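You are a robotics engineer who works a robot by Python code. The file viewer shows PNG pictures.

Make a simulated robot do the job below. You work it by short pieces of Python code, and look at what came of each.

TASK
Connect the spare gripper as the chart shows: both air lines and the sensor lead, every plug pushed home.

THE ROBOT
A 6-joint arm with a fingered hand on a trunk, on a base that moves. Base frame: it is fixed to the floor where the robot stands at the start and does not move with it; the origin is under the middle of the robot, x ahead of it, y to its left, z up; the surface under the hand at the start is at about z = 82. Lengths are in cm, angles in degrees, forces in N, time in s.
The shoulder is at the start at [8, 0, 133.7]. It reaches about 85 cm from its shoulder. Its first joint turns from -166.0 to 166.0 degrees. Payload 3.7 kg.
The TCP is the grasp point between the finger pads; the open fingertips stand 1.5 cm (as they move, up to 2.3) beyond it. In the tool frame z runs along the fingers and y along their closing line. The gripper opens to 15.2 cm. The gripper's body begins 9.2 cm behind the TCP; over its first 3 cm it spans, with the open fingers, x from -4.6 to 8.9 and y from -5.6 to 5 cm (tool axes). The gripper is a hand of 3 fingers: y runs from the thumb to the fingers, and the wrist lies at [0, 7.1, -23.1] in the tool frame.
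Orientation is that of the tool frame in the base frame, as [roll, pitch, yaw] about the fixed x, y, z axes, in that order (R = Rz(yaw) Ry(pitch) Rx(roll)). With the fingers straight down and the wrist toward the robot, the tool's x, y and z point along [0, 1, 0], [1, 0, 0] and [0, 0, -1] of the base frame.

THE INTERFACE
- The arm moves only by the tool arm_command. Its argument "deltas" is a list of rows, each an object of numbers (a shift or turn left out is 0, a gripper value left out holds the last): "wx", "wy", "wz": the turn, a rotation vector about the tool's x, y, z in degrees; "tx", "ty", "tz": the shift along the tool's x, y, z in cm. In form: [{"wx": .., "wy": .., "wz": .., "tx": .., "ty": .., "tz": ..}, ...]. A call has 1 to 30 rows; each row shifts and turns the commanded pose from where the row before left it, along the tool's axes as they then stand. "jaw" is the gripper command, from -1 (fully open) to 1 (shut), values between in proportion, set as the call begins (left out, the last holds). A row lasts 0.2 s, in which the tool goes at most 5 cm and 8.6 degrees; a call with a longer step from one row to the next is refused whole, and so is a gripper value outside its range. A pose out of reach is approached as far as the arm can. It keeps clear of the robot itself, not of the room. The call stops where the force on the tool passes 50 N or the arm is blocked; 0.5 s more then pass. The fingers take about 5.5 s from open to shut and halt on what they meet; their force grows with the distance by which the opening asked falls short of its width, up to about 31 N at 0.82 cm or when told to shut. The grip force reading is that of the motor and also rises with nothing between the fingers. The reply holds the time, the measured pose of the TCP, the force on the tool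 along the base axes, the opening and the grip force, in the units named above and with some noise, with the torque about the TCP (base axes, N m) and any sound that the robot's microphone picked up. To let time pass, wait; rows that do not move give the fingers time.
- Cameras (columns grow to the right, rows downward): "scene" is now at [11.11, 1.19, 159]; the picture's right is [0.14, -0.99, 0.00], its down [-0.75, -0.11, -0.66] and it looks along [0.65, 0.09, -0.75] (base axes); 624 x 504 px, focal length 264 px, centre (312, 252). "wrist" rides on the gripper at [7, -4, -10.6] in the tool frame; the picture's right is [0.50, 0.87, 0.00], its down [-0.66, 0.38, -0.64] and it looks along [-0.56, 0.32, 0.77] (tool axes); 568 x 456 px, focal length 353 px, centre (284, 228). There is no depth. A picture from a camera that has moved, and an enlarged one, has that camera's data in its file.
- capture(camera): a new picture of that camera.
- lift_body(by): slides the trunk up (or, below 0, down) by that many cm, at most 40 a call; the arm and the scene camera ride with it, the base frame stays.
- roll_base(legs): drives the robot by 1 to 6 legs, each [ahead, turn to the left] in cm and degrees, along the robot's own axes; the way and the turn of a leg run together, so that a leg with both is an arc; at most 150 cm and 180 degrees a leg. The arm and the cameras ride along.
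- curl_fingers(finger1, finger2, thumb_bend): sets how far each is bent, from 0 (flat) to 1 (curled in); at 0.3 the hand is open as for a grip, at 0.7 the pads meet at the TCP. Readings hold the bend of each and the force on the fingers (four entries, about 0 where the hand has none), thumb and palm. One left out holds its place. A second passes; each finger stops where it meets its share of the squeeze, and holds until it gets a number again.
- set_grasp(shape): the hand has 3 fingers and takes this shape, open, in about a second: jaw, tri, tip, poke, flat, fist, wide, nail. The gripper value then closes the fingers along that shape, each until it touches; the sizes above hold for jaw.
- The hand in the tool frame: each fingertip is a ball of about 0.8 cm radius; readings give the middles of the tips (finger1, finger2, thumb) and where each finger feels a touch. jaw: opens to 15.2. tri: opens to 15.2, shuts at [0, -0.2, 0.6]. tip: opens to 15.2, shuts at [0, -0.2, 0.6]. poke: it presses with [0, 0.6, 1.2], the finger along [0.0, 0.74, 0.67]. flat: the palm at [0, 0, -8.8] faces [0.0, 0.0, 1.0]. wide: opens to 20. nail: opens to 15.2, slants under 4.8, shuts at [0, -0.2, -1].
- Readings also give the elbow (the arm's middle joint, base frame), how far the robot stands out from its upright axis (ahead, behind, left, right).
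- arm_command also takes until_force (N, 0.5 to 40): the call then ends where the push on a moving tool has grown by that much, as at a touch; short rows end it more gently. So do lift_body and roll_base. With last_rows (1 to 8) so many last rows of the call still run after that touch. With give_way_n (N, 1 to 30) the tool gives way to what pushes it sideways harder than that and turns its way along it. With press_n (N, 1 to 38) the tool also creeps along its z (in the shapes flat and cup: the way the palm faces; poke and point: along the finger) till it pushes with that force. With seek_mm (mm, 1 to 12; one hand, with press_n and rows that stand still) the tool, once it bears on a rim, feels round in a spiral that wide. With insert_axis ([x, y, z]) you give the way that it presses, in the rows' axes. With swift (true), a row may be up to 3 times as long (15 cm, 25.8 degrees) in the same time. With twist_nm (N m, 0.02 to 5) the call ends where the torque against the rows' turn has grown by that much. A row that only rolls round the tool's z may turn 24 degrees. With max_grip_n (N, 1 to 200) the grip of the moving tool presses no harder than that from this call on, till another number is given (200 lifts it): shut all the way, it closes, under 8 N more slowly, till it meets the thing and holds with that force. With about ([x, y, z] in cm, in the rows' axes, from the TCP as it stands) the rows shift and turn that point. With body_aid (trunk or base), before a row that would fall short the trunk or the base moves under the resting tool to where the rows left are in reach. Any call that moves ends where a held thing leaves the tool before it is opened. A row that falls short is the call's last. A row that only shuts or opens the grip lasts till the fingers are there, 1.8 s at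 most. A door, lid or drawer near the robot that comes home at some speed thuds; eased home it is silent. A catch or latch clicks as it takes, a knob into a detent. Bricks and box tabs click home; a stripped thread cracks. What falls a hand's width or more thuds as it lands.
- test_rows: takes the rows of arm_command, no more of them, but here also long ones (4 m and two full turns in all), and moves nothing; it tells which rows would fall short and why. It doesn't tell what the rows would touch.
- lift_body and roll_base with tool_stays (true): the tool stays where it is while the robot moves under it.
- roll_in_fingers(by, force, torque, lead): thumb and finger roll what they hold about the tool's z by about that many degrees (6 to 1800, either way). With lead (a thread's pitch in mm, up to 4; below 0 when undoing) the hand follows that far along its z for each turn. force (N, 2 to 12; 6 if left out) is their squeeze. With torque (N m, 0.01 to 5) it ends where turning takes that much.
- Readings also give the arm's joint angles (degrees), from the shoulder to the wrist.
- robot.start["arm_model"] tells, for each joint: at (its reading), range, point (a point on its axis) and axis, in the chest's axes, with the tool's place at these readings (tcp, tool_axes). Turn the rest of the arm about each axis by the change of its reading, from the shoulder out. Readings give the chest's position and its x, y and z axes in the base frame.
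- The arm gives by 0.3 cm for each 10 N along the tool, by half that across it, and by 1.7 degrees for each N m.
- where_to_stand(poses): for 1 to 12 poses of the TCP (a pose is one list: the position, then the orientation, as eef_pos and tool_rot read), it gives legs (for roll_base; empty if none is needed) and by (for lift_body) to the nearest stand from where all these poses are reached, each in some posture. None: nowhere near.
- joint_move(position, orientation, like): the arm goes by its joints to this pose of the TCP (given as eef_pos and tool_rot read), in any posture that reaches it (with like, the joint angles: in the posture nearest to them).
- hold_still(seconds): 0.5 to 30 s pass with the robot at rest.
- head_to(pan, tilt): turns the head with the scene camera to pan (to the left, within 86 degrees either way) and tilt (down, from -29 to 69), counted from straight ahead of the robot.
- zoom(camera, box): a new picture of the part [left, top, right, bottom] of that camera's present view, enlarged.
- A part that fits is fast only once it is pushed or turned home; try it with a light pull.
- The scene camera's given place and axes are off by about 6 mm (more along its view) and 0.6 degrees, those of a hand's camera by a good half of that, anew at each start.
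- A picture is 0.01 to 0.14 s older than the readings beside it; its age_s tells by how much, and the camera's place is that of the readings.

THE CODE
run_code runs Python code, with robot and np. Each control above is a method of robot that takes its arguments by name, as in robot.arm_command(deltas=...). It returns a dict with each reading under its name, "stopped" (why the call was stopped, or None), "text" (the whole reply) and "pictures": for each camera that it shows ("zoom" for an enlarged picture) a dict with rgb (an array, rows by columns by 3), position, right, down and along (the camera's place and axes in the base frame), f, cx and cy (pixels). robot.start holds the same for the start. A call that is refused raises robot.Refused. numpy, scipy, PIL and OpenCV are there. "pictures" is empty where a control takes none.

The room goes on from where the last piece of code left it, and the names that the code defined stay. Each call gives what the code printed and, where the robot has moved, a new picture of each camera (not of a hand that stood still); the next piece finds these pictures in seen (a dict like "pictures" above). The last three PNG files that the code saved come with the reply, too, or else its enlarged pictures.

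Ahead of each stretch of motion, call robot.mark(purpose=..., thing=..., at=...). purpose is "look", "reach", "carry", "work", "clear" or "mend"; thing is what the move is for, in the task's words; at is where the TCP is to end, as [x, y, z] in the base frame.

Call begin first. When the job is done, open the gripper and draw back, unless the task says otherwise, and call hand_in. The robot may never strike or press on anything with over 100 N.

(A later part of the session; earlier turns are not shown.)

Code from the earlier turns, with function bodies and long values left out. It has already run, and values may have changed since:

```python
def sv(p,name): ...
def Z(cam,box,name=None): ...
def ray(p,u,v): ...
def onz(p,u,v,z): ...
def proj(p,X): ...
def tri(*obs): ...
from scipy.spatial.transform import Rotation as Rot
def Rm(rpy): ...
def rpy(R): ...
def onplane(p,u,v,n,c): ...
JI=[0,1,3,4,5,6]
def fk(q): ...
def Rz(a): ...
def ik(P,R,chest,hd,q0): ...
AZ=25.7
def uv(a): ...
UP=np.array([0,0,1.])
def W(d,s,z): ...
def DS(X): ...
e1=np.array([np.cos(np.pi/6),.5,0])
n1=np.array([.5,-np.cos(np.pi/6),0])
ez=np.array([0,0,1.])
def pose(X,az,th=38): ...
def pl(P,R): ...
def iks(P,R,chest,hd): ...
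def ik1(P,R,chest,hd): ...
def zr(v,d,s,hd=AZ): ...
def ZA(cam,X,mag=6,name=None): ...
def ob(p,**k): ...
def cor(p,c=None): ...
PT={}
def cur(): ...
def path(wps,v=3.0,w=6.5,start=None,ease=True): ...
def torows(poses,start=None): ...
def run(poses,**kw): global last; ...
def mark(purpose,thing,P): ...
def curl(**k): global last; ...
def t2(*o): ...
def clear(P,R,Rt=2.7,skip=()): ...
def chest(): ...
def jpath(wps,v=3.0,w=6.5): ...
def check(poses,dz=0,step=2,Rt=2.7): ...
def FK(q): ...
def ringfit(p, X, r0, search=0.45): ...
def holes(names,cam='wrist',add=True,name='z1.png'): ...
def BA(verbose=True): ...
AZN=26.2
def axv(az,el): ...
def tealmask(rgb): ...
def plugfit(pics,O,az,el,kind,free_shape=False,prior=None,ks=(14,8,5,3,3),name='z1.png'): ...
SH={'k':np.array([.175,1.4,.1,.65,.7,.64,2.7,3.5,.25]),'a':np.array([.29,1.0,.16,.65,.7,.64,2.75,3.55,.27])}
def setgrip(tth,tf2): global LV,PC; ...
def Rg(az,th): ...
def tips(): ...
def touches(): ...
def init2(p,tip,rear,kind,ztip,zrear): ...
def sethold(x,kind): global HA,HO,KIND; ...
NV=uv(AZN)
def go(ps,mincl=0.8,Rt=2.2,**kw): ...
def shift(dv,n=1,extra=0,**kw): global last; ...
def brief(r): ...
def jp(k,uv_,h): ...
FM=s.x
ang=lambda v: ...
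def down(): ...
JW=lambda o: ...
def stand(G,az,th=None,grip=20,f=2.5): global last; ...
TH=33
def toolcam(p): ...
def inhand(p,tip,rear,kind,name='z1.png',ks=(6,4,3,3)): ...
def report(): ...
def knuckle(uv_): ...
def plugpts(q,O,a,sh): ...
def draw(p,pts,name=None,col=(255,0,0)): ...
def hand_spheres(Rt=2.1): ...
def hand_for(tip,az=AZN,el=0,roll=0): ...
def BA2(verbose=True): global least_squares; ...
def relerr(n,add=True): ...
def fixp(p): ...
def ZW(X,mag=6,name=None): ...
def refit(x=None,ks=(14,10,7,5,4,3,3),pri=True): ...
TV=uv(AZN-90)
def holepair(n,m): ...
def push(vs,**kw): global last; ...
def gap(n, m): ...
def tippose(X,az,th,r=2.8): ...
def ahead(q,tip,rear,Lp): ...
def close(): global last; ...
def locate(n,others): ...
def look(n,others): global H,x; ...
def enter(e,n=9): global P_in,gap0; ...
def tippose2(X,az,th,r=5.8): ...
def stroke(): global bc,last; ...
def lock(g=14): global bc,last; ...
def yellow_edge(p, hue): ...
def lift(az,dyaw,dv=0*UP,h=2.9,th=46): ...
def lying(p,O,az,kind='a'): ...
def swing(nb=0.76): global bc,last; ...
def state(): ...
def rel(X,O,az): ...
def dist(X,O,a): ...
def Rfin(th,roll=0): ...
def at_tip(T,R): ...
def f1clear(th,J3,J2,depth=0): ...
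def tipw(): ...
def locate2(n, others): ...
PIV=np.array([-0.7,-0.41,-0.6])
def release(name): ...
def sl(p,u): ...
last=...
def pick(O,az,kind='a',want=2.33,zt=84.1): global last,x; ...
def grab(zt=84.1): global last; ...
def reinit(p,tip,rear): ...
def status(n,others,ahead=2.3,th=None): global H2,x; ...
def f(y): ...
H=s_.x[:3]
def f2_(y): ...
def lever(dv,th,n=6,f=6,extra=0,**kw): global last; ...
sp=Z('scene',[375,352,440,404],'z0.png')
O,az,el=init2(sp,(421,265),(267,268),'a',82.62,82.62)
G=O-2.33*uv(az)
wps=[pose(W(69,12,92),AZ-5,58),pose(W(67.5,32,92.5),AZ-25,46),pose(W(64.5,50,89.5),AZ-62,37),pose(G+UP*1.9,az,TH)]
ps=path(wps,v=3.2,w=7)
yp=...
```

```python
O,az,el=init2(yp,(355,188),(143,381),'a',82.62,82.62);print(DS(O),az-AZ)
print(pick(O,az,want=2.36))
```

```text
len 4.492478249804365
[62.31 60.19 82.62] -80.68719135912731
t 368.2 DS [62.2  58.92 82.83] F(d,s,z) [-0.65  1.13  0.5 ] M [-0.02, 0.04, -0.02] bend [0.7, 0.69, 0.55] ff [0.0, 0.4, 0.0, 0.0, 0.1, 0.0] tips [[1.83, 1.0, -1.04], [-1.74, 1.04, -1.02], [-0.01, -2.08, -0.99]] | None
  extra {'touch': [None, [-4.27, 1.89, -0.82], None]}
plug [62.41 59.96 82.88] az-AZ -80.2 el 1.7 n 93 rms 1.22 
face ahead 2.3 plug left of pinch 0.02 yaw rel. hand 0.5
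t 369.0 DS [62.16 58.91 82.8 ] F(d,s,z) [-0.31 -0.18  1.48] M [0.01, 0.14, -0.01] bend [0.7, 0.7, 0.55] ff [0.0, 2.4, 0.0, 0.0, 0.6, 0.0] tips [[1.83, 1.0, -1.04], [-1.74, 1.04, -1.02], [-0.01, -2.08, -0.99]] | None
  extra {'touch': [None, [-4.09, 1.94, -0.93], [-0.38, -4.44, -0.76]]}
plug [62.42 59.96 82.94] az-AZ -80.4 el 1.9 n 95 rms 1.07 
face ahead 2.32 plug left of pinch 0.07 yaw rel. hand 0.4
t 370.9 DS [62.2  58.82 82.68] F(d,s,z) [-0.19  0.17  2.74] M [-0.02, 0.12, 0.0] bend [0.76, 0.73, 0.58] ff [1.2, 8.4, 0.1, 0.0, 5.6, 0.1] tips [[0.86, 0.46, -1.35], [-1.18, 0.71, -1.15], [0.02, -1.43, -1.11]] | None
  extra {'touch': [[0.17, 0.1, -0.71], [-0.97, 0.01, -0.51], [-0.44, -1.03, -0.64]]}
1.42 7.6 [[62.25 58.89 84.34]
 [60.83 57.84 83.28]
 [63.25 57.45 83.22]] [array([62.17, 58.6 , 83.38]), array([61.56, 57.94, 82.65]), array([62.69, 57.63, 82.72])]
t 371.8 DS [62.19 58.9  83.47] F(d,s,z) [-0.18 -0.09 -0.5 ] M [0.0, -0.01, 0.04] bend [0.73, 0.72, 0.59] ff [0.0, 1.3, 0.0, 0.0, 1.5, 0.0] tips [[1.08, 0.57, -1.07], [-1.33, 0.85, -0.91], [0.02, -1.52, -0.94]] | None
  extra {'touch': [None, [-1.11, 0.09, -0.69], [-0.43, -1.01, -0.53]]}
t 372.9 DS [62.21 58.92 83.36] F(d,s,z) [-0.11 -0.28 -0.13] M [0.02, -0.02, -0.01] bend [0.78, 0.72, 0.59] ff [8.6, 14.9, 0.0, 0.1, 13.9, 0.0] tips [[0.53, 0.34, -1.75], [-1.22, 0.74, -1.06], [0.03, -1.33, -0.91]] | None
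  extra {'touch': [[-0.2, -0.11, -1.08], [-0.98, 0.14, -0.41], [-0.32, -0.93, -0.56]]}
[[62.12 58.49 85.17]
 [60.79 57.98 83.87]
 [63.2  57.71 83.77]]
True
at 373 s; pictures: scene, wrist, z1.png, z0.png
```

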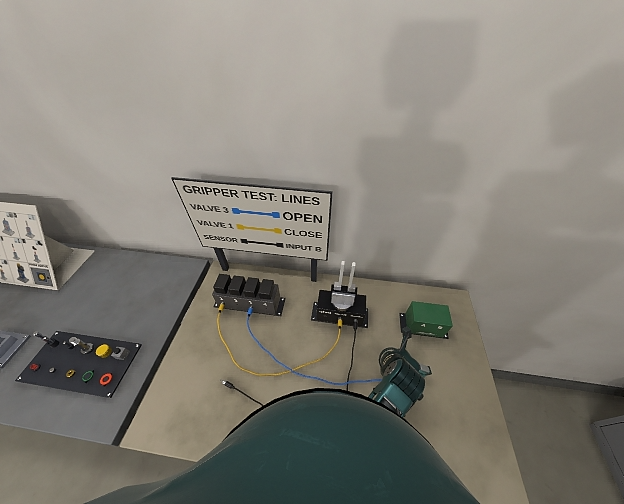

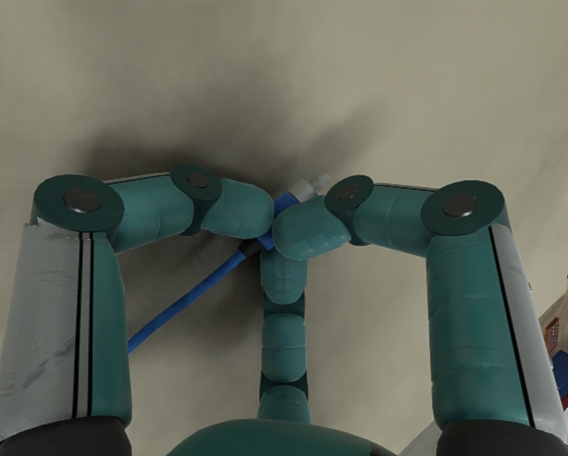

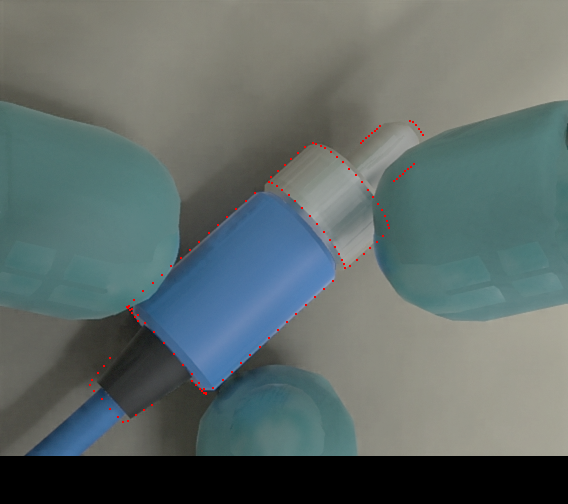

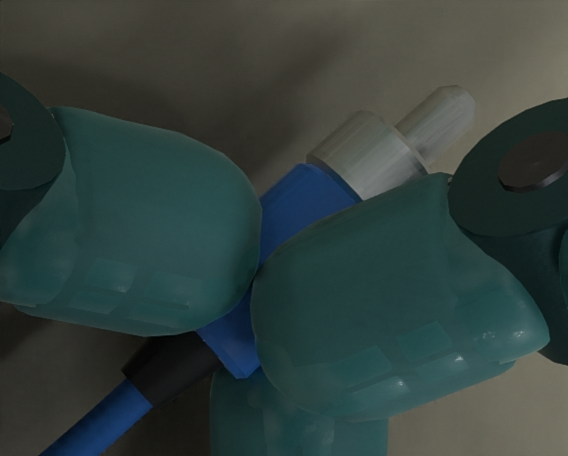

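```python
bc=fixp(Z('wrist',[205,150,355,270],'z2.png'))
ROLL=-14
HO=np.array([0.85,0.55,0.85]);HA=np.cos(np.radians(38))*e1+np.sin(np.radians(38))*ez;KIND='a'
g=at_tip(PT['open']-1.9*NV,Rfin(50,ROLL))
mark('carry','blue air line plug to OPEN',g[0])
wps=[pose(W(62.6,56.8,87),az+10,36),pose(W(65.5,47,93),AZ-42,43),(pose(W(68.3,35,91.5),AZN-8,49)[0],Rot.from_rotvec(-UP*np.radians(8)).as_matrix()@Rfin(49,-9)),(g[0]+1.6*UP-1.2*NV,g[1]),g]
ps=path(wps,v=2.2,w=6);check(ps,Rt=1.5,step=3);print(len(ps))
if go(ps,Rt=1.5):
    bc=fixp(Z('wrist',[205,130,385,274],'z0.png'))
```

```text
0 [62.2 57.5 84.8] [ 37.  -7. 111.  19. -74.  90.] 0.0 ((7.9, 'cam', 'ibox'), (1.7, 'thJ3'))
3 [63.4 54.5 89.6] [ 36.  -9. 123.  24. -85.  78.] 0.0 ((8.8, 'cam', 'gbody'), (6.4, 'f2J3'))
6 [65.  49.  92.7] [ 28. -12. 130.  26. -89.  73.] 0.0 ((7.5, 'cam', 'gbody'), (9.4, 'f2J3'))
9 [66.4 42.9 92.8] [ 19. -14. 132.  27. -89.  64.] 0.0 ((8.5, 'f1J3', 'gbody'), (9.4, 'thJ3'))
12 [67.6 37.  92.1] [  8. -15. 130.  26. -89.  55.] 0.0 ((6.7, 'f1J3', 'gbody'), (8.4, 'thJ3'))
15 [69.5 33.2 88.6] [  0. -14. 121.  22. -84.  44.] 0.0 ((4.4, 'f1J3', 'gblock'), (4.4, 'thJ3'))
18 [71.2 33.  86. ] [ -0. -11. 113.  22. -79.  41.] 0.0 ((2.6, 'f1J3', 'gblock'), (1.9, 'thJ3'))
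every row is in reach
19
t 377.7 DS [72.5 33.  86.1] F(d,s,z) [-0.19 -0.76  0.2 ] M [-0.01, 0.01, -0.01] bend [0.77, 0.72, 0.59] ff [11.6, 17.7, 0.0, 0.0, 17.0, 0.0] tips [[0.59, 0.4, -1.5], [-1.22, 0.74, -1.06], [0.03, -1.33, -0.91]] | None
  extra {'touch': [[-0.04, 0.0, -0.9], [-1.03, 0.09, -0.44], [-0.41, -0.93, -0.48]]}
  err [ 0.02 -0.02  0.11] [ 0.17 -0.06 -0.14]
at 378 s; pictures: scene, wrist, z2.png, z0.png
```

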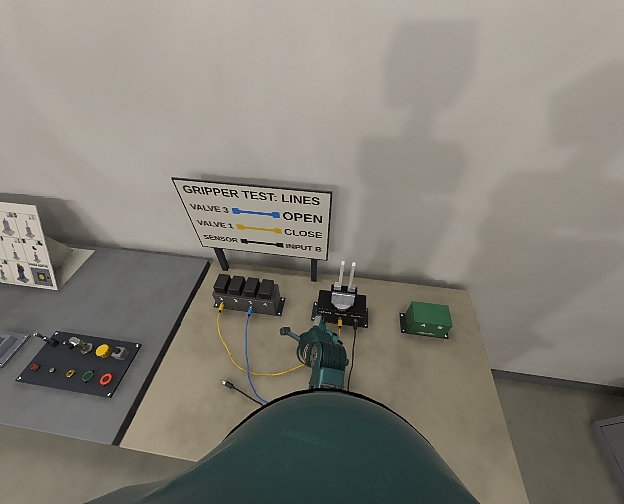

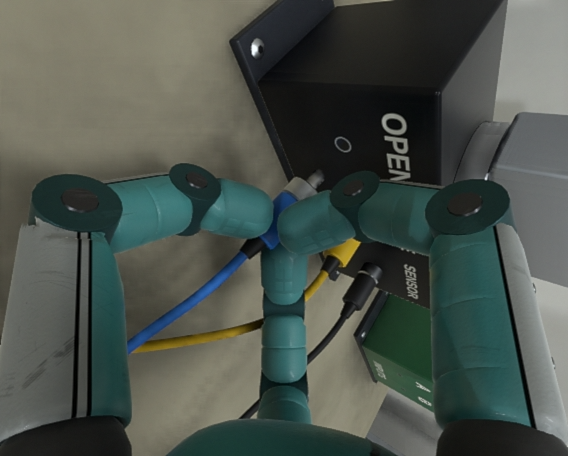

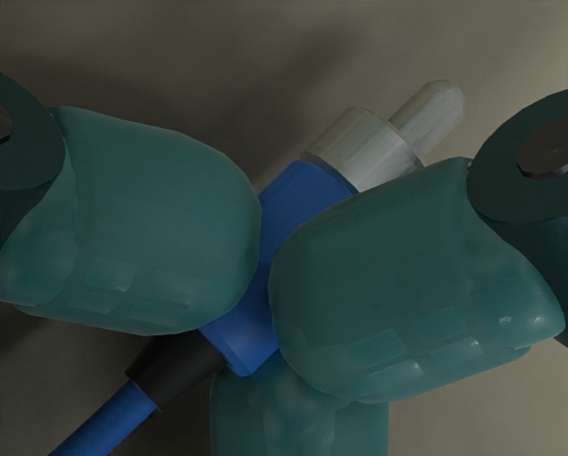

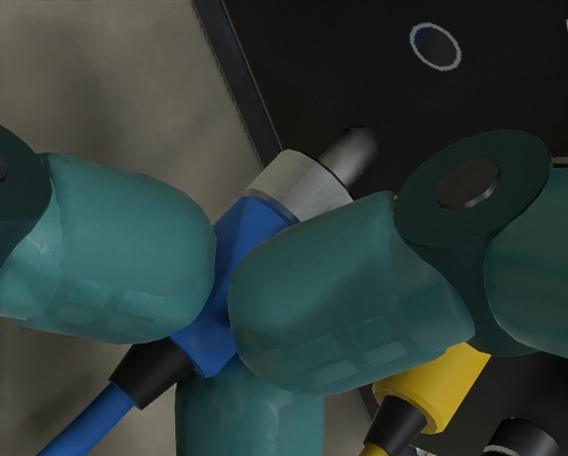

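```python
PT['open']=W(76.47,32.95,86.42)
reinit(bc,(371,132),(123,394));knuckle((354,188));state()
H=locate('open',[])
g=at_tip(H-0.5*NV,Rfin(52,ROLL));mark('work','blue air line plug into OPEN',g[0]+1.5*NV)
run(path([g],v=.5,w=3,ease=False))
e=look('open',[]);state()
```

```text
len 4.63 theta 40.7
plug [73.9  33.08 86.19] az-AZ 2.0 el 8.3 n 68 rms 0.84 
in hand [0.76 0.57 1.03] [0.64 0.38 0.66]
theta 41.7 yaw -0.3 lat -0.05 face ahead of pinch 2.54
J3 [ 2.94 -1.64] face ahead of J3 centre 0.29 of tip centre 1.86
ball: behind 1.86 up 1.74 left 0.06 | touch: behind 2.02 up 0.79 left 0.09
ball: behind 2.60 up 0.48 left -1.14 | touch: behind 2.31 up -0.09 left -0.49
ball: behind 2.48 up 0.40 left 1.27 | touch: behind 2.33 up -0.04 left 0.71
  open [-0.1   0.05  0.35] 70
hole [76.5  32.88 86.44] res [-0.   0.4  0.1  0.   0.   0.  -0.   0.   0.2] sd [0.11 0.04 0.07]
t 378.8 DS [73.67 32.86 86.13] F(d,s,z) [ 0.28  0.58 -0.5 ] M [0.0, 0.01, 0.01] bend [0.77, 0.72, 0.59] ff [11.5, 17.7, 0.1, 0.0, 17.0, 0.1] tips [[0.59, 0.4, -1.5], [-1.22, 0.74, -1.06], [0.03, -1.33, -0.91]] | None
  extra {'touch': [[-0.02, 0.0, -0.93], [-1.04, 0.04, -0.41], [-0.36, -0.87, -0.51]]}
  err [ 0.01 -0.01 -0.01] [-0.23  0.17  0.42]
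  open [-0.02  0.05  0.36] 70
hole [76.48 32.94 86.47] res [ 0.   0.1  0.3  0.   0.   0.  -0.   0.   0.2] sd [0.11 0.04 0.07]
plug [74.95 32.73 86.42] az-AZ 6.2 el 13.0 n 77 rms 1.73 
in hand [0.91 0.5  0.82] [0.7  0.37 0.61]
theta 37.8 yaw 1.8 lat 0.02 face ahead of pinch 2.45
hole - tip (fwd,right,up) [ 0.58  0.32 -0.17]
ball: behind 1.68 up 1.63 left -0.08 | touch: behind 1.91 up 0.73 left -0.04
ball: behind 2.55 up 0.43 left -1.28 | touch: behind 2.29 up -0.21 left -0.58
ball: behind 2.35 up 0.34 left 1.14 | touch: behind 2.21 up -0.04 left 0.55
at 379 s; pictures: scene, wrist, z1.png
```

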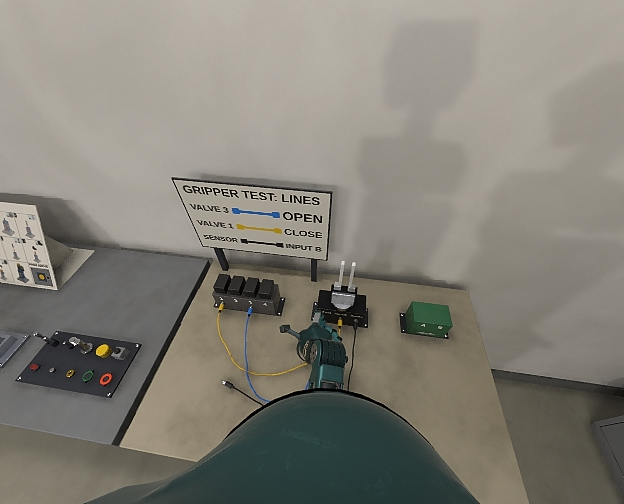

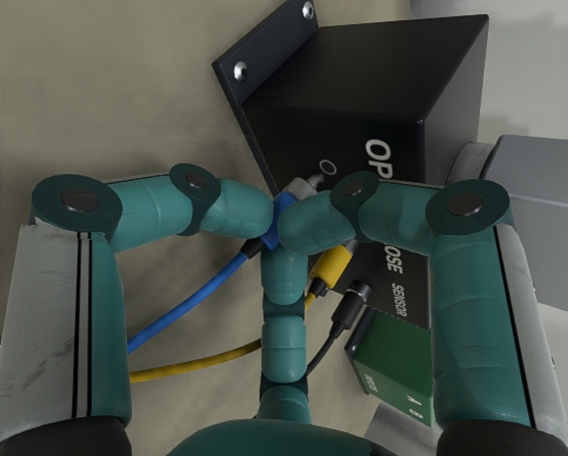

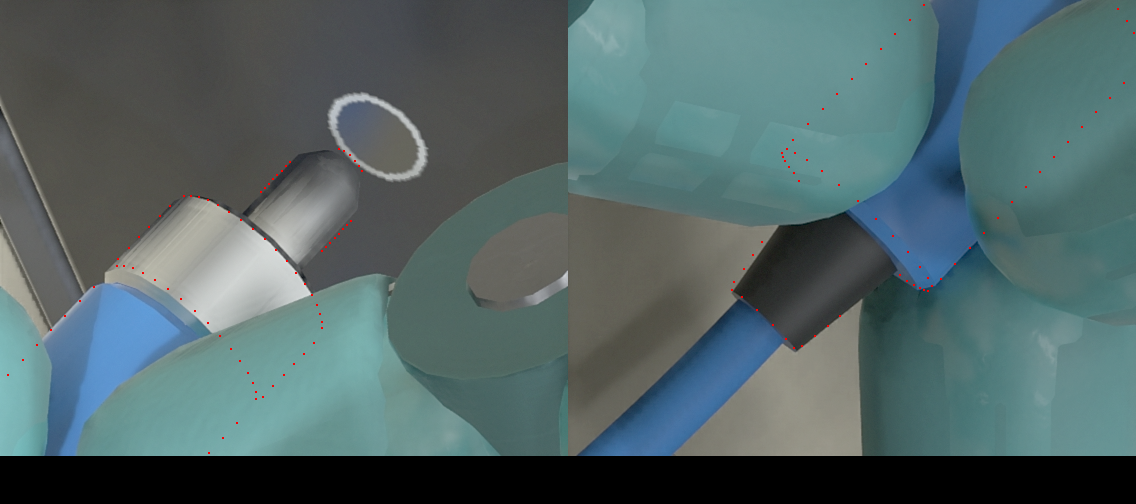

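```python
HO=0.62*np.array([0.76,0.57,1.03])+0.38*HO;HA=0.62*np.array([0.64,0.38,0.66])+0.38*HA;HA/=np.linalg.norm(HA)
v=H-tipw();e=np.array([v@NV,v@TV,v[2]]);print(e)
n_=int(round((e[0]+0.42)/0.15))
push([0.15*NV+e[1]*TV+e[2]*UP]+[0.15*NV]*(n_-1),until_force=4)
pf=ZW(H-.5*NV,6,'z0.png');print('tip depth by pose',(tipw()-H)@NV);print(tips())
P,R=cur();a=R@HA;print('az',np.degrees(np.arctan2(a[1],a[0]))-AZN,'el',np.degrees(np.arcsin(a[2])))
```

```text
[ 0.51  0.17 -0.04]
t 380.5 DS [74.42 33.   86.11] F(d,s,z) [-2.5   0.35 -2.6 ] M [-0.02, 0.01, 0.01] bend [0.79, 0.72, 0.6] ff [5.6, 13.8, 0.0, 0.0, 14.6, 0.0] tips [[0.24, 0.07, -1.78], [-1.27, 0.73, -0.97], [-0.04, -1.23, -1.02]] | None
  extra {'touch': [[-0.38, -0.31, -1.14], [-0.99, 0.15, -0.45], [-0.33, -0.91, -0.52]]}
  moved [ 0.75  0.14 -0.02]
tip depth by pose 0.2473848408465719
[[73.17 32.64 87.35]
 [73.23 34.24 86.45]
 [73.2  31.97 85.97]]
az 3.6612533208150566 el 11.02348080566415
at 380 s; pictures: scene, wrist, z0.png
```

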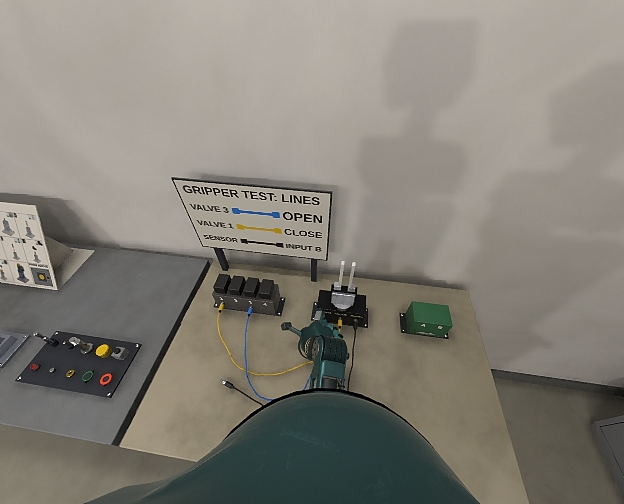

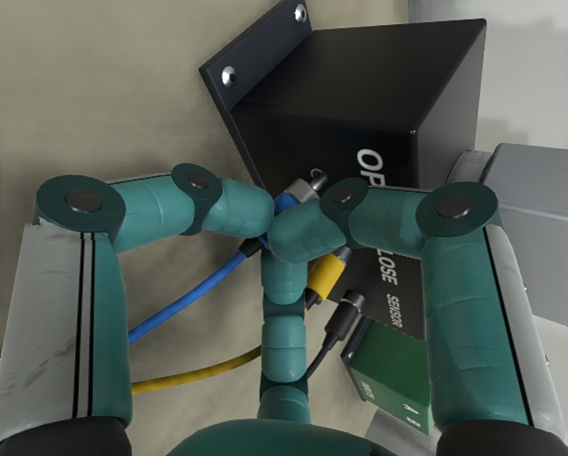

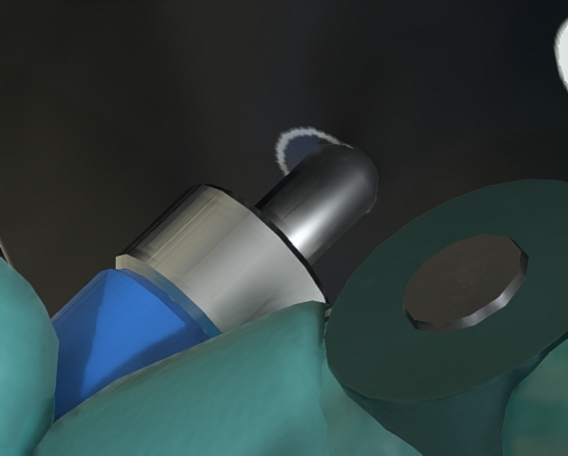

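```python
q=cor(pf);A=onplane(q,362,157,NV,H@NV-0.03);B=onplane(q,326,170,NV,H@NV);v=B-A;print('hole - tip',v@TV,v[2])
dv=(v@TV)*TV+v[2]*UP
push([dv/3-0.05*NV,dv/3,dv/3+0.05*NV,0.1*NV,0.1*NV],until_force=4)
pf=ZW(H-.5*NV,6,'z0.png');print(tips())
```

```text
hole - tip 0.23215660084352432 -0.3626093792746161
t 382.2 DS [74.4  33.21 85.88] F(d,s,z) [-1.67 -0.91  0.  ] M [-0.04, 0.01, 0.01] bend [0.84, 0.72, 0.61] ff [0.0, 25.2, 0.0, 0.0, 27.4, 0.1] tips [[-0.62, -0.47, -2.13], [-1.2, 0.68, -0.82], [0.08, -1.38, -0.76]] | stopped in row 5: the force on the tool changed by as much as was asked; the commanded pose now lies on the row's line, as far along as the tool got
  extra {'touch': [None, [-0.96, 0.15, -0.39], [-0.39, -0.71, -0.43]]}
  moved [-0.02  0.21 -0.23]
[[72.24 32.98 86.55]
 [73.34 34.39 86.13]
 [73.4  32.03 85.56]]
at 382 s; pictures: scene, wrist, z0.png
```

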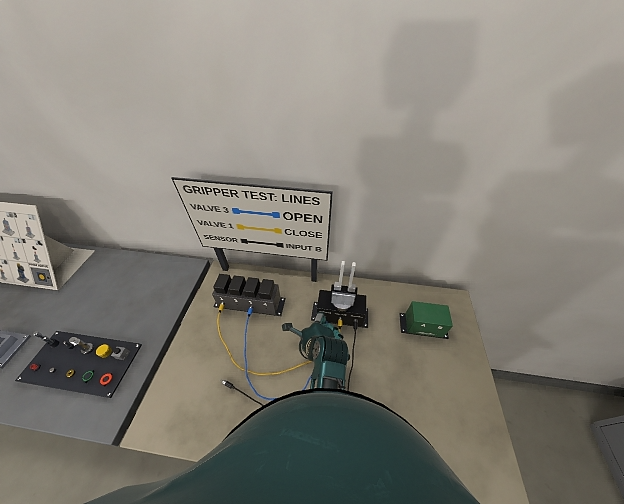

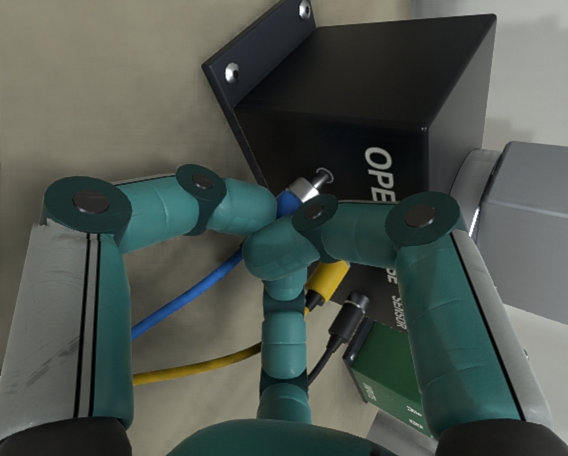

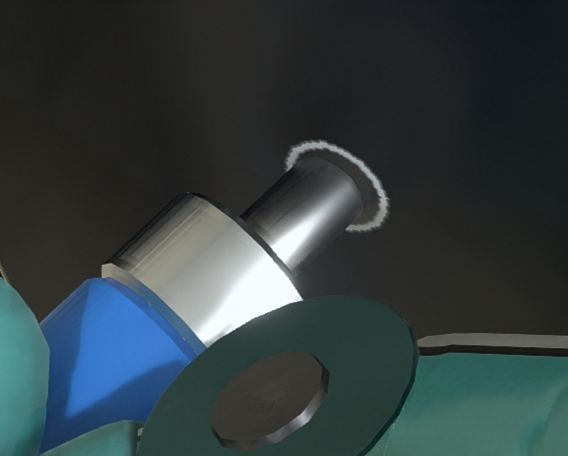

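```python
pb=fixp(Z('wrist',[200,205,294.67,281],'z0.png'))
B=onplane(cor(pf),337,186,NV,H@NV);print('hole now',DS(B));H=B
P,R=cur();ft=np.array(last['fingertips']);c=(ft[1]+ft[2])@n1/2
X=P+R@((ft[1]+ft[2])/2)-0.35*(R@np.cross(HA,n1));a=(H-X);L=np.linalg.norm(a);a/=L
print('pinch axis',DS(X),'len',L,'az',np.degrees(np.arctan2(a[1],a[0]))-AZN,'el',np.degrees(np.arcsin(a[2])),'theta',np.degrees(np.arctan2((R.T@a)[2],(R.T@a)@e1)),'yaw',np.degrees((R.T@a)@n1))
SH['s'][1]=0.8
x=plugfit([pf,pb],H-.82*a,np.degrees(np.arctan2(a[1],a[0])),np.degrees(np.arcsin(a[2])),'s',ks=(14,8,5,3,3),prior=lambda O,a:np.r_[((R.T@(O-2.3*a-P))@n1-c)/.04,((H-O)-a*((H-O)@a))/.04]);sethold(x,'a');report();state();print('gap',(H-x[:3])@NV)
```

```text
hole now [76.48 33.01 86.56]
pinch axis [73.44 33.29 85.51] len 3.226629934114344 az 4.924419929951306 el 19.00128840732701 theta 32.24920844510028 yaw -0.4897461129566984
plug [75.68 33.   86.41] az-AZ 11.7 el 20.0 n 55 rms 1.11 
in hand [1.1  0.57 0.66] [0.79 0.36 0.49]
theta 29.7 yaw 4.9 lat -0.11 face ahead of pinch 2.36
ball: behind 3.11 up 1.42 left 0.04
ball: behind 2.51 up 0.33 left -1.24 | touch: behind 2.30 up -0.07 left -0.67
ball: behind 2.21 up 0.31 left 1.18 | touch: behind 2.18 up -0.01 left 0.36
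gap 0.7988393975619065
at 382 s; pictures: z0.png, z1.png
```

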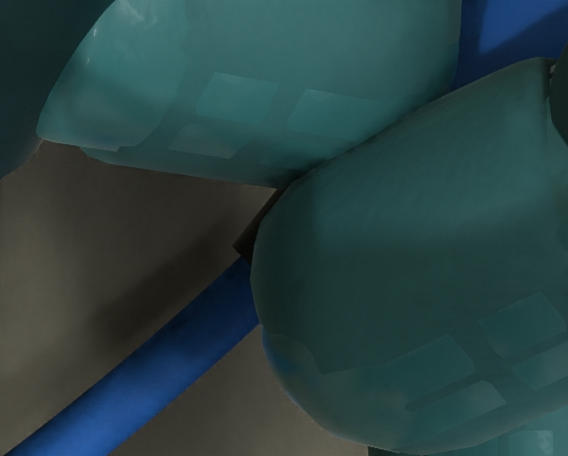

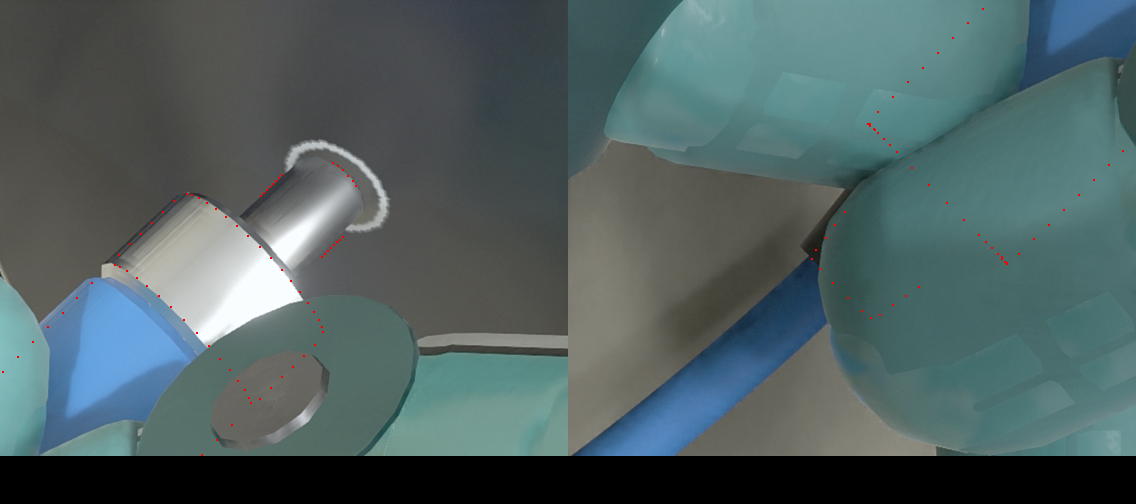

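```python
def slant():
    P,R=cur();ft=np.array(last['fingertips'])
    X=P+R@((ft[1]+ft[2])/2)-0.3*(R@np.cross(R.T@NV,n1));a=H-X;L=np.linalg.norm(a);a/=L
    print('pinch axis',DS(X),'len %.2f az %.1f el %.1f'%(L,np.degrees(np.arctan2(a[1],a[0]))-AZN,np.degrees(np.arcsin(a[2]))))
lever(0.8*UP-0.24*TV-0.1*NV,44,n=8,f=6);slant()
pf=ZW(H-.5*NV,6,'z0.png')
```

```text
t 384.2 DS [74.28 33.18 86.17] F(d,s,z) [-6.95 -1.01 -3.6 ] M [-0.05, 0.09, 0.04] bend [0.84, 0.72, 0.61] ff [0.0, 26.4, 0.0, 0.0, 29.8, 0.0] tips [[-0.7, -0.45, -2.05], [-1.11, 0.73, -0.69], [0.01, -1.22, -0.71]] | None
  extra {'touch': [None, [-1.02, 0.12, -0.34], [-0.24, -0.84, -0.29]]}
  pivot moved [-0.15 -0.07  0.43]
pinch axis [73.36 33.3  85.99] len 3.18 az 4.9 el 10.5
at 384 s; pictures: scene, wrist, z0.png
```

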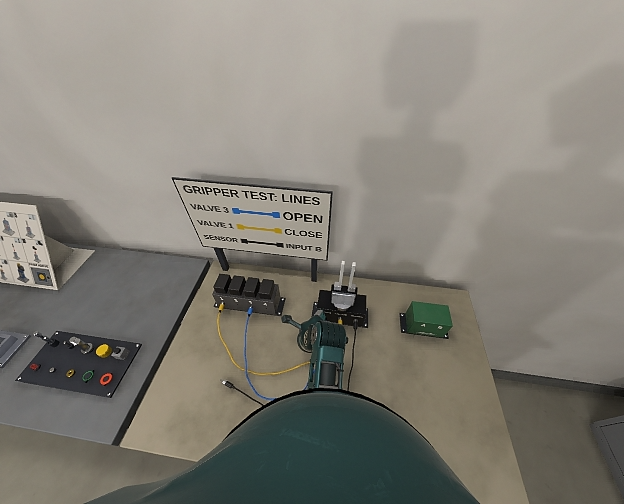

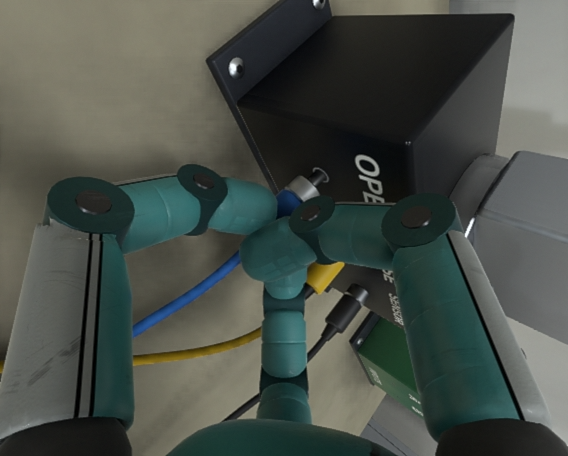

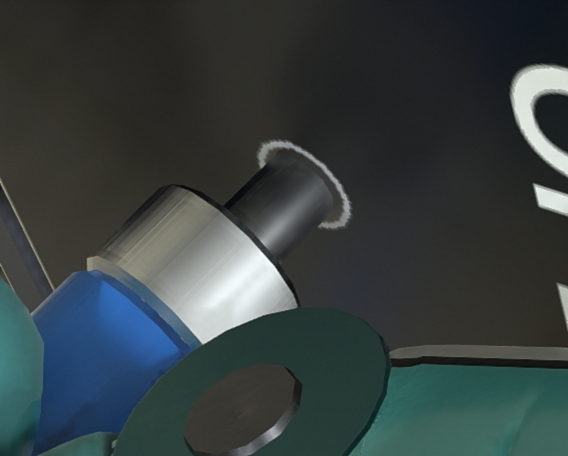

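```python
B=onplane(cor(pf),305,184,NV,H@NV);print('hole now',DS(B));H=B;slant()
lever(0.5*UP-0.2*TV,45,n=6,f=8);slant()
pf=ZW(H-.5*NV,6,'z0.png')
```

```text
hole now [76.48 33.19 86.29]
pinch axis [73.36 33.3  85.99] len 3.14 az 1.6 el 5.6
t 385.6 DS [74.39 33.07 86.57] F(d,s,z) [-7.1   0.47 -6.7 ] M [-0.05, 0.09, 0.0] bend [0.84, 0.72, 0.61] ff [0.0, 28.5, 0.0, 0.1, 31.7, 0.0] tips [[-0.7, -0.45, -2.05], [-1.11, 0.73, -0.69], [0.01, -1.22, -0.71]] | None
  extra {'touch': [None, [-0.97, 0.17, -0.28], [-0.3, -0.81, -0.31]]}
  pivot moved [ 0.11 -0.1   0.38]
pinch axis [73.47 33.19 86.37] len 3.01 az -0.3 el -1.5
at 386 s; pictures: scene, wrist, z0.png
```

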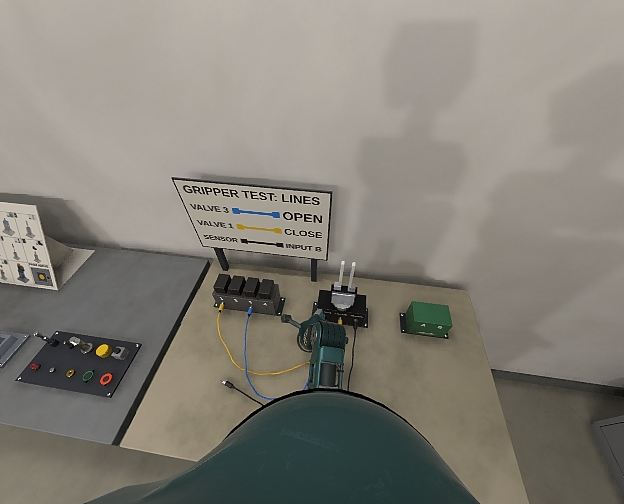

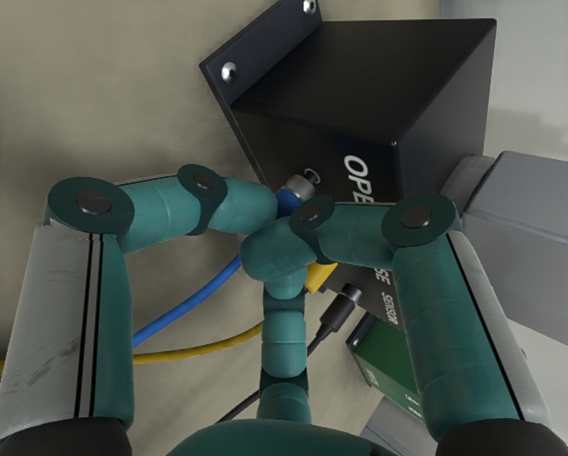

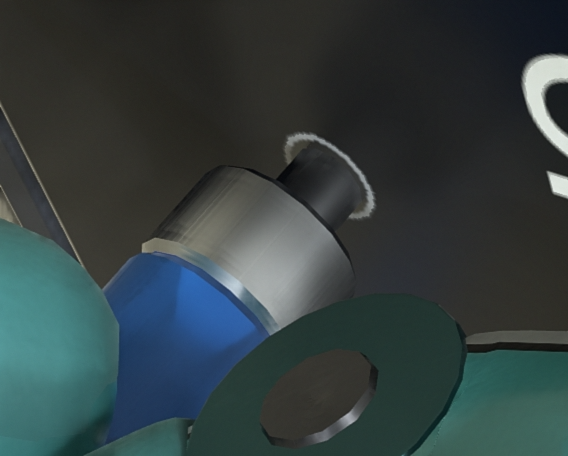

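```python
B=onplane(cor(pf),330,175,NV,H@NV);print('hole now',DS(B));H=B;slant()
P,R=cur();ft=np.array(last['fingertips']);c=(ft[1]+ft[2])@n1/2
pb=fixp(Z('wrist',[200,205,294.67,281]));SH['s'][1]=0.6
x=plugfit([pf,pb],H-.6*NV,AZN+1,2,'s',ks=(14,8,5,3,3),prior=lambda O,a:np.r_[((R.T@(O-2.3*a-P))@n1-c)/.02,((H-O)-a*((H-O)@a))/.02]);sethold(x,'a');report();print('gap',(H-x[:3])@NV)
J3_=jp('f',(312,215),FM[6]);J2_=jp('f',(416,216),FM[6])
for t in (0,.5,1):
    J=(1-t)*J3_+t*J2_;X=P+R@(J[0]*e1+J[1]*ez)-H;print('  link up %.1f right %.1f clear %.2f'%(X[2],X@TV,-X@NV-.97-.18*t))
for nm,c_,r in hand_spheres(1.35)[:3]:
    X=P+R@c_-H;print(nm,'behind %.2f right %.2f up %.2f'%(-X@NV,X@TV,X[2]),r)
```

```text
hole now [76.48 33.14 86.33]
pinch axis [73.47 33.19 86.37] len 3.01 az 0.5 el -0.8
plug [76.02 33.21 86.28] az-AZ 8.1 el 6.1 n 60 rms 1.52 
in hand [0.77 0.54 1.37] [0.74 0.31 0.6 ]
theta 36.8 yaw 5.7 lat -0.19 face ahead of pinch 2.46
gap 0.4592965904798627
  link up 2.7 right -0.7 clear 1.52
  link up 4.2 right -1.1 clear 1.07
  link up 5.8 right -1.5 clear 0.62
f2tip behind 3.29 right 0.99 up 0.78 0.85
f2J3 behind 4.45 right 2.86 up 0.89 1.0
f2J2 behind 7.07 right 4.22 up 2.53 1.15
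at 386 s; pictures: z1.png
```

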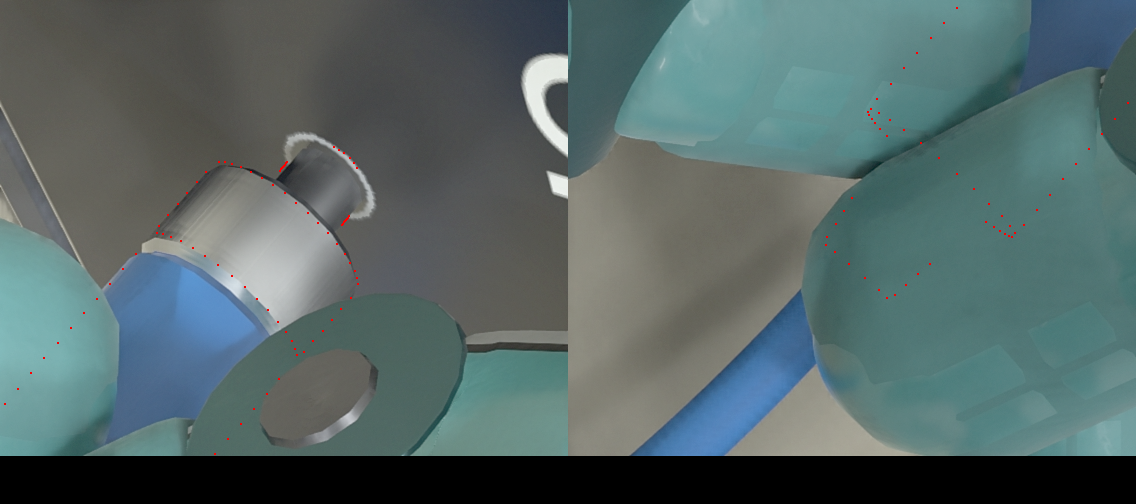

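```python
push([0.15*NV]*4+[0.15*NV-0.02*UP]*5,until_force=15);slant()
pf=ZW(H-.5*NV,6,'z0.png')
```

```text
t 387.8 DS [75.06 32.92 86.58] F(d,s,z) [-18.22  -1.33  -3.1 ] M [-0.08, 0.1, -0.06] bend [0.85, 0.72, 0.61] ff [0.9, 27.6, 0.1, 0.0, 30.3, 0.0] tips [[-0.7, -0.45, -2.05], [-1.11, 0.73, -0.69], [0.01, -1.22, -0.71]] | None
  extra {'touch': [[-1.4, -0.71, -1.59], [-1.04, 0.23, -0.24], [-0.42, -0.75, -0.28]], 'heard': 'snap'}
  moved [ 0.67 -0.15  0.01]
pinch axis [74.14 33.04 86.38] len 2.34 az -3.0 el -1.4
at 388 s; pictures: scene, wrist, z0.png
```

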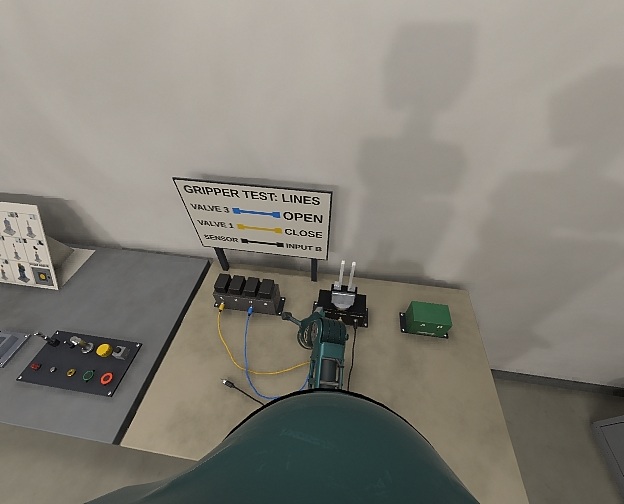

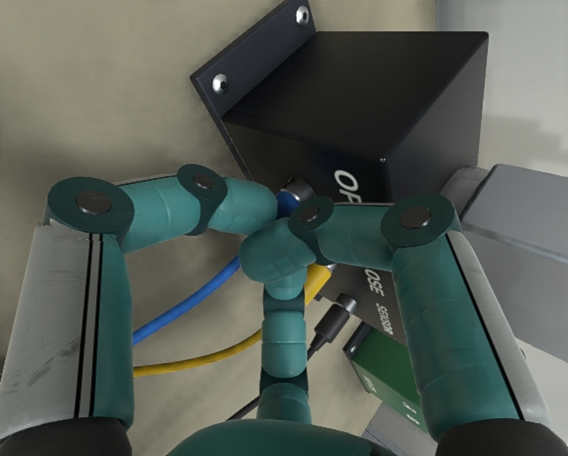

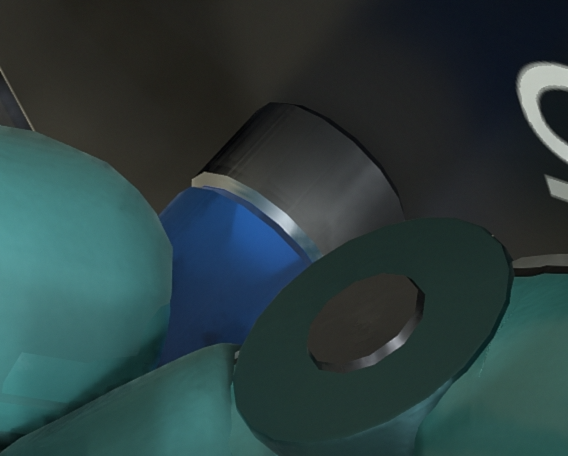

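```python
push([-0.41*NV-0.04*UP]*4+[0*NV]*2);slant()
pf=ZW(H-.5*NV,6,'z0.png')
```

```text
t 389.1 DS [75.01 32.88 86.74] F(d,s,z) [ 3.68 -0.88 -3.06] M [-0.01, 0.06, -0.01] bend [0.85, 0.72, 0.61] ff [0.0, 27.3, 0.0, 0.1, 29.7, 0.1] tips [[-0.7, -0.45, -2.05], [-1.11, 0.73, -0.69], [0.01, -1.22, -0.71]] | None
  extra {'touch': [None, [-0.98, 0.2, -0.27], [-0.42, -0.79, -0.31]]}
  moved [-0.05 -0.04  0.16]
pinch axis [74.09 33.01 86.52] len 2.40 az -3.7 el -4.7
at 389 s; pictures: scene, wrist, z0.png
```

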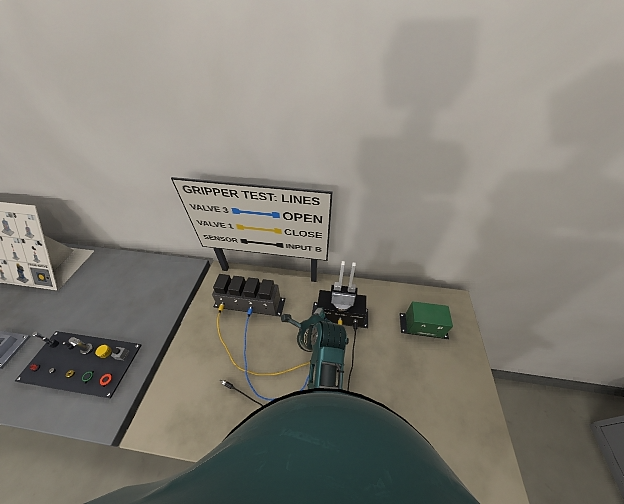

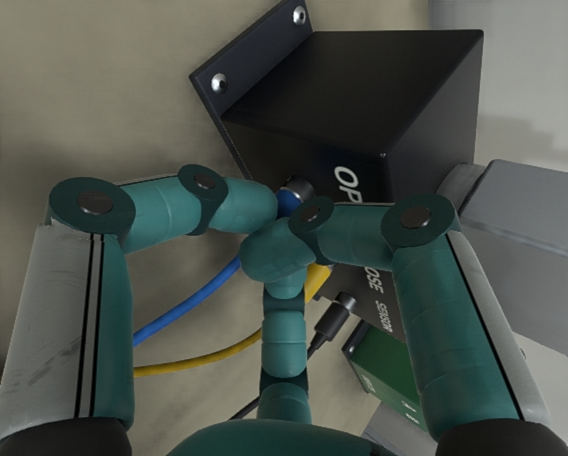

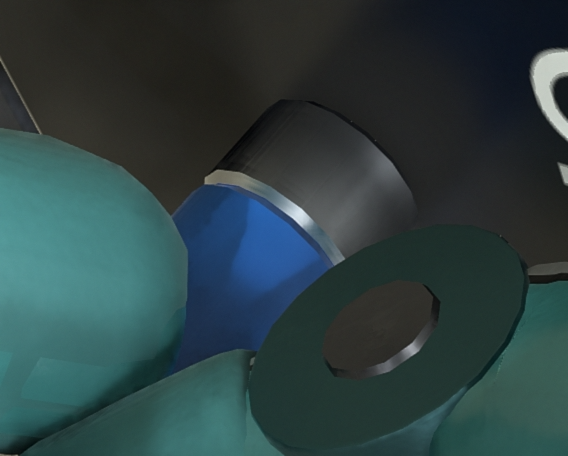

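```python
def release(name,th0,th1):
    global last
    P,R=cur();U=R@np.cross(R.T@NV,n1);U/=np.linalg.norm(U);X=P+R@PIV
    st=[(0,0),(.15,0),(.5,0),(.95,.1),(1.4,.6),(1.8,1.9),(2.2,3.8)];k=[.1,.3,.55,.8,.95,1,1];ps=[]
    for (b,u),t in zip(st,k):
        Ri=R@Rot.from_rotvec(-n1*np.radians((th1-th0)*t)).as_matrix();ps.append((X-b*NV+u*U-Ri@PIV,Ri))
    z_=ps[-1][1][:,2]@UP;assert z_>=R[2,2]-1e-6
    mark('clear',name,ps[-1][0]);run(ps,jaw=JW(2.5))
release('blue air line plug',45,58)
sb=Z('scene',[200,350,300,431],'z0.png');Z('wrist',[150,100,450,341],'z1.png');
```

```text
t 391.4 DS [72.21 31.95 90.62] F(d,s,z) [ 0.76  0.03 -0.6 ] M [0.03, -0.02, -0.02] bend [0.7, 0.69, 0.55] ff [0.0, 0.0, 0.1, 0.0, 0.0, 0.1] tips [[1.72, 1.02, -1.03], [-1.76, 1.1, -0.88], [-0.03, -2.12, -1.02]] | None
  err [-0.54  0.   -0.03] [-0.06  0.15 -0.05]
at 391 s; pictures: scene, wrist, z0.png, z1.png
```

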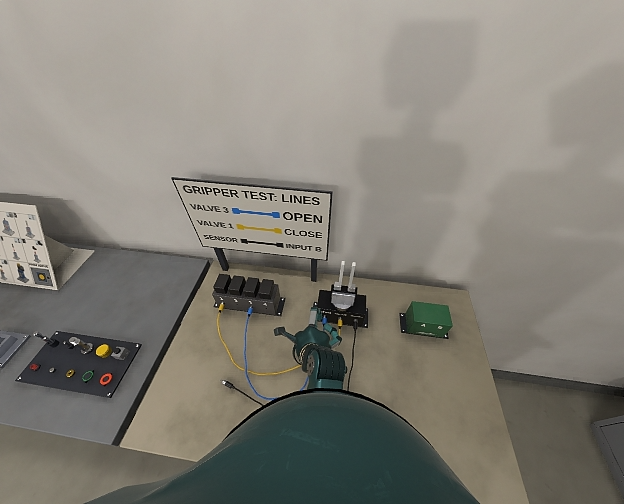

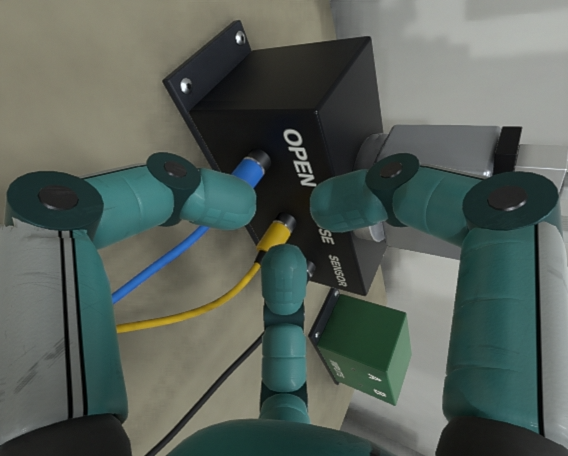

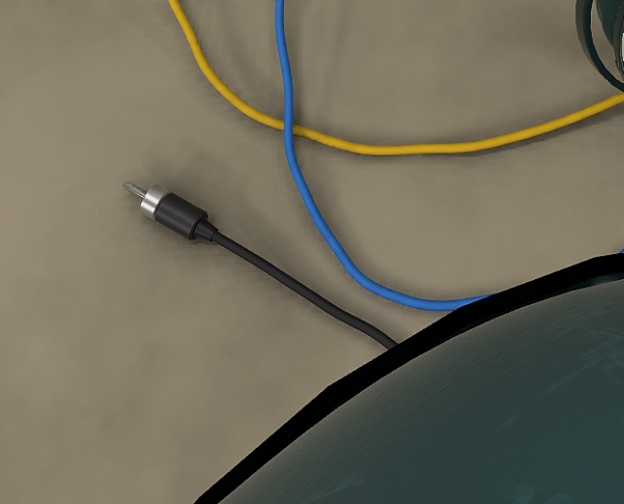

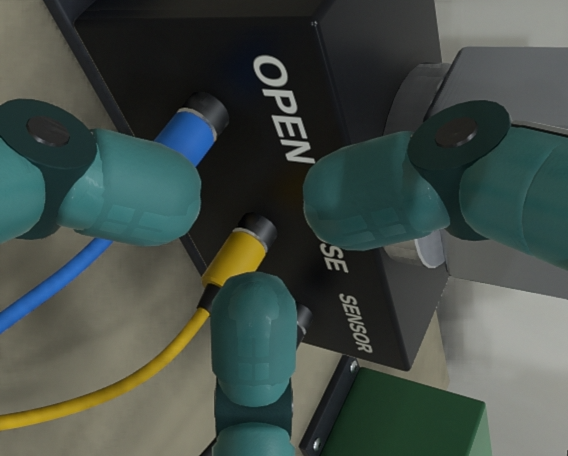

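```python
O,az,el=init2(sb,(124,185),(216,236),'k',82.62,82.62);print(DS(O),az-AZ)
q=cor(sb)
yl_=[onz(q,*u,82.25) for u in [(200,60),(225,95),(255,117),(290,130),(330,143),(370,150)]]
bl_=[onz(q,*u,z_) for u,z_ in [((283,60),83.3),((289,130),82.75),((297,180),82.5),((325,235),82.3),((360,280),82.25)]]
G=O-2.33*uv(az);P,R=pose(G+UP*.45,az,TH)
def segd(X,L): return min(np.linalg.norm(X-(A+(B-A)*t)) for A,B in zip(L,L[1:]) for t in np.linspace(0,1,11))
for nm,c,r in hand_spheres(2.08)[:3]: print(nm,DS(P+R@c),round(segd(P+R@c,yl_)-r-.22,2),round(segd(P+R@c,bl_)-r-.22,2))
ch,hd=chest();print(ch)
for dz in (0,2,4,6,8,10):
    print(dz,[ (np.round(q[JI]).astype(int).tolist(),float(round(e,2))) for q,e in (ik1(*g_,ch+[0,0,dz],hd) for g_ in (pose(G+UP*.3,az,TH),pose(G+UP*2,az,TH),pose(PT['B']-3*NV,AZN,42),pose(PT['B']-5.5*NV,AZN,52)))])
```

```text
len 5.0078165143409645
[54.79  6.99 82.62] 72.76584202951734
f2tip [55.77  9.94 82.94] 2.22 2.28
f2J3 [57.17 11.63 82.84] 0.41 -0.01
f2J2 [58.11 14.36 84.61] 1.0 1.22
[ 38.6  -20.12 136.64]
0 [([-34, -3, 103, 35, -112, 21], 0.0), ([-34, -3, 107, 36, -115, 24], 0.06), ([54, 33, 56, 35, -106, -3], 0.0), ([60, 26, 62, 41, -105, -12], 0.0)]
2 [([-34, -3, 99, 34, -109, 19], 0.0), ([-34, -3, 103, 35, -112, 21], 0.0), ([54, 34, 50, 34, -102, -6], 0.0), ([60, 27, 56, 40, -102, -15], 0.0)]
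4 [([-34, -2, 94, 33, -105, 16], 0.0), ([-34, -3, 98, 34, -108, 18], 0.0), ([54, 35, 42, 33, -97, -9], 0.0), ([60, 29, 49, 39, -97, -19], 0.0)]
6 [([-34, -2, 89, 33, -101, 14], 0.0), ([-34, -2, 94, 33, -104, 16], 0.0), ([54, 39, 30, 33, -90, -14], 0.0), ([60, 32, 39, 39, -92, -23], 0.0)]
8 [([-34, -1, 84, 32, -97, 11], 0.0), ([-34, -2, 89, 32, -101, 13], 0.0), ([54, 45, 14, 34, -80, -20], 0.46), ([60, 38, 22, 39, -83, -30], 0.0)]
10 [([-34, 0, 78, 32, -94, 9], 0.0), ([-34, -1, 83, 32, -97, 11], 0.0), ([53, 43, 14, 34, -76, -20], 1.4), ([60, 40, 14, 40, -76, -33], 0.88)]
at 391 s; pictures: none, as the robot has not moved
```

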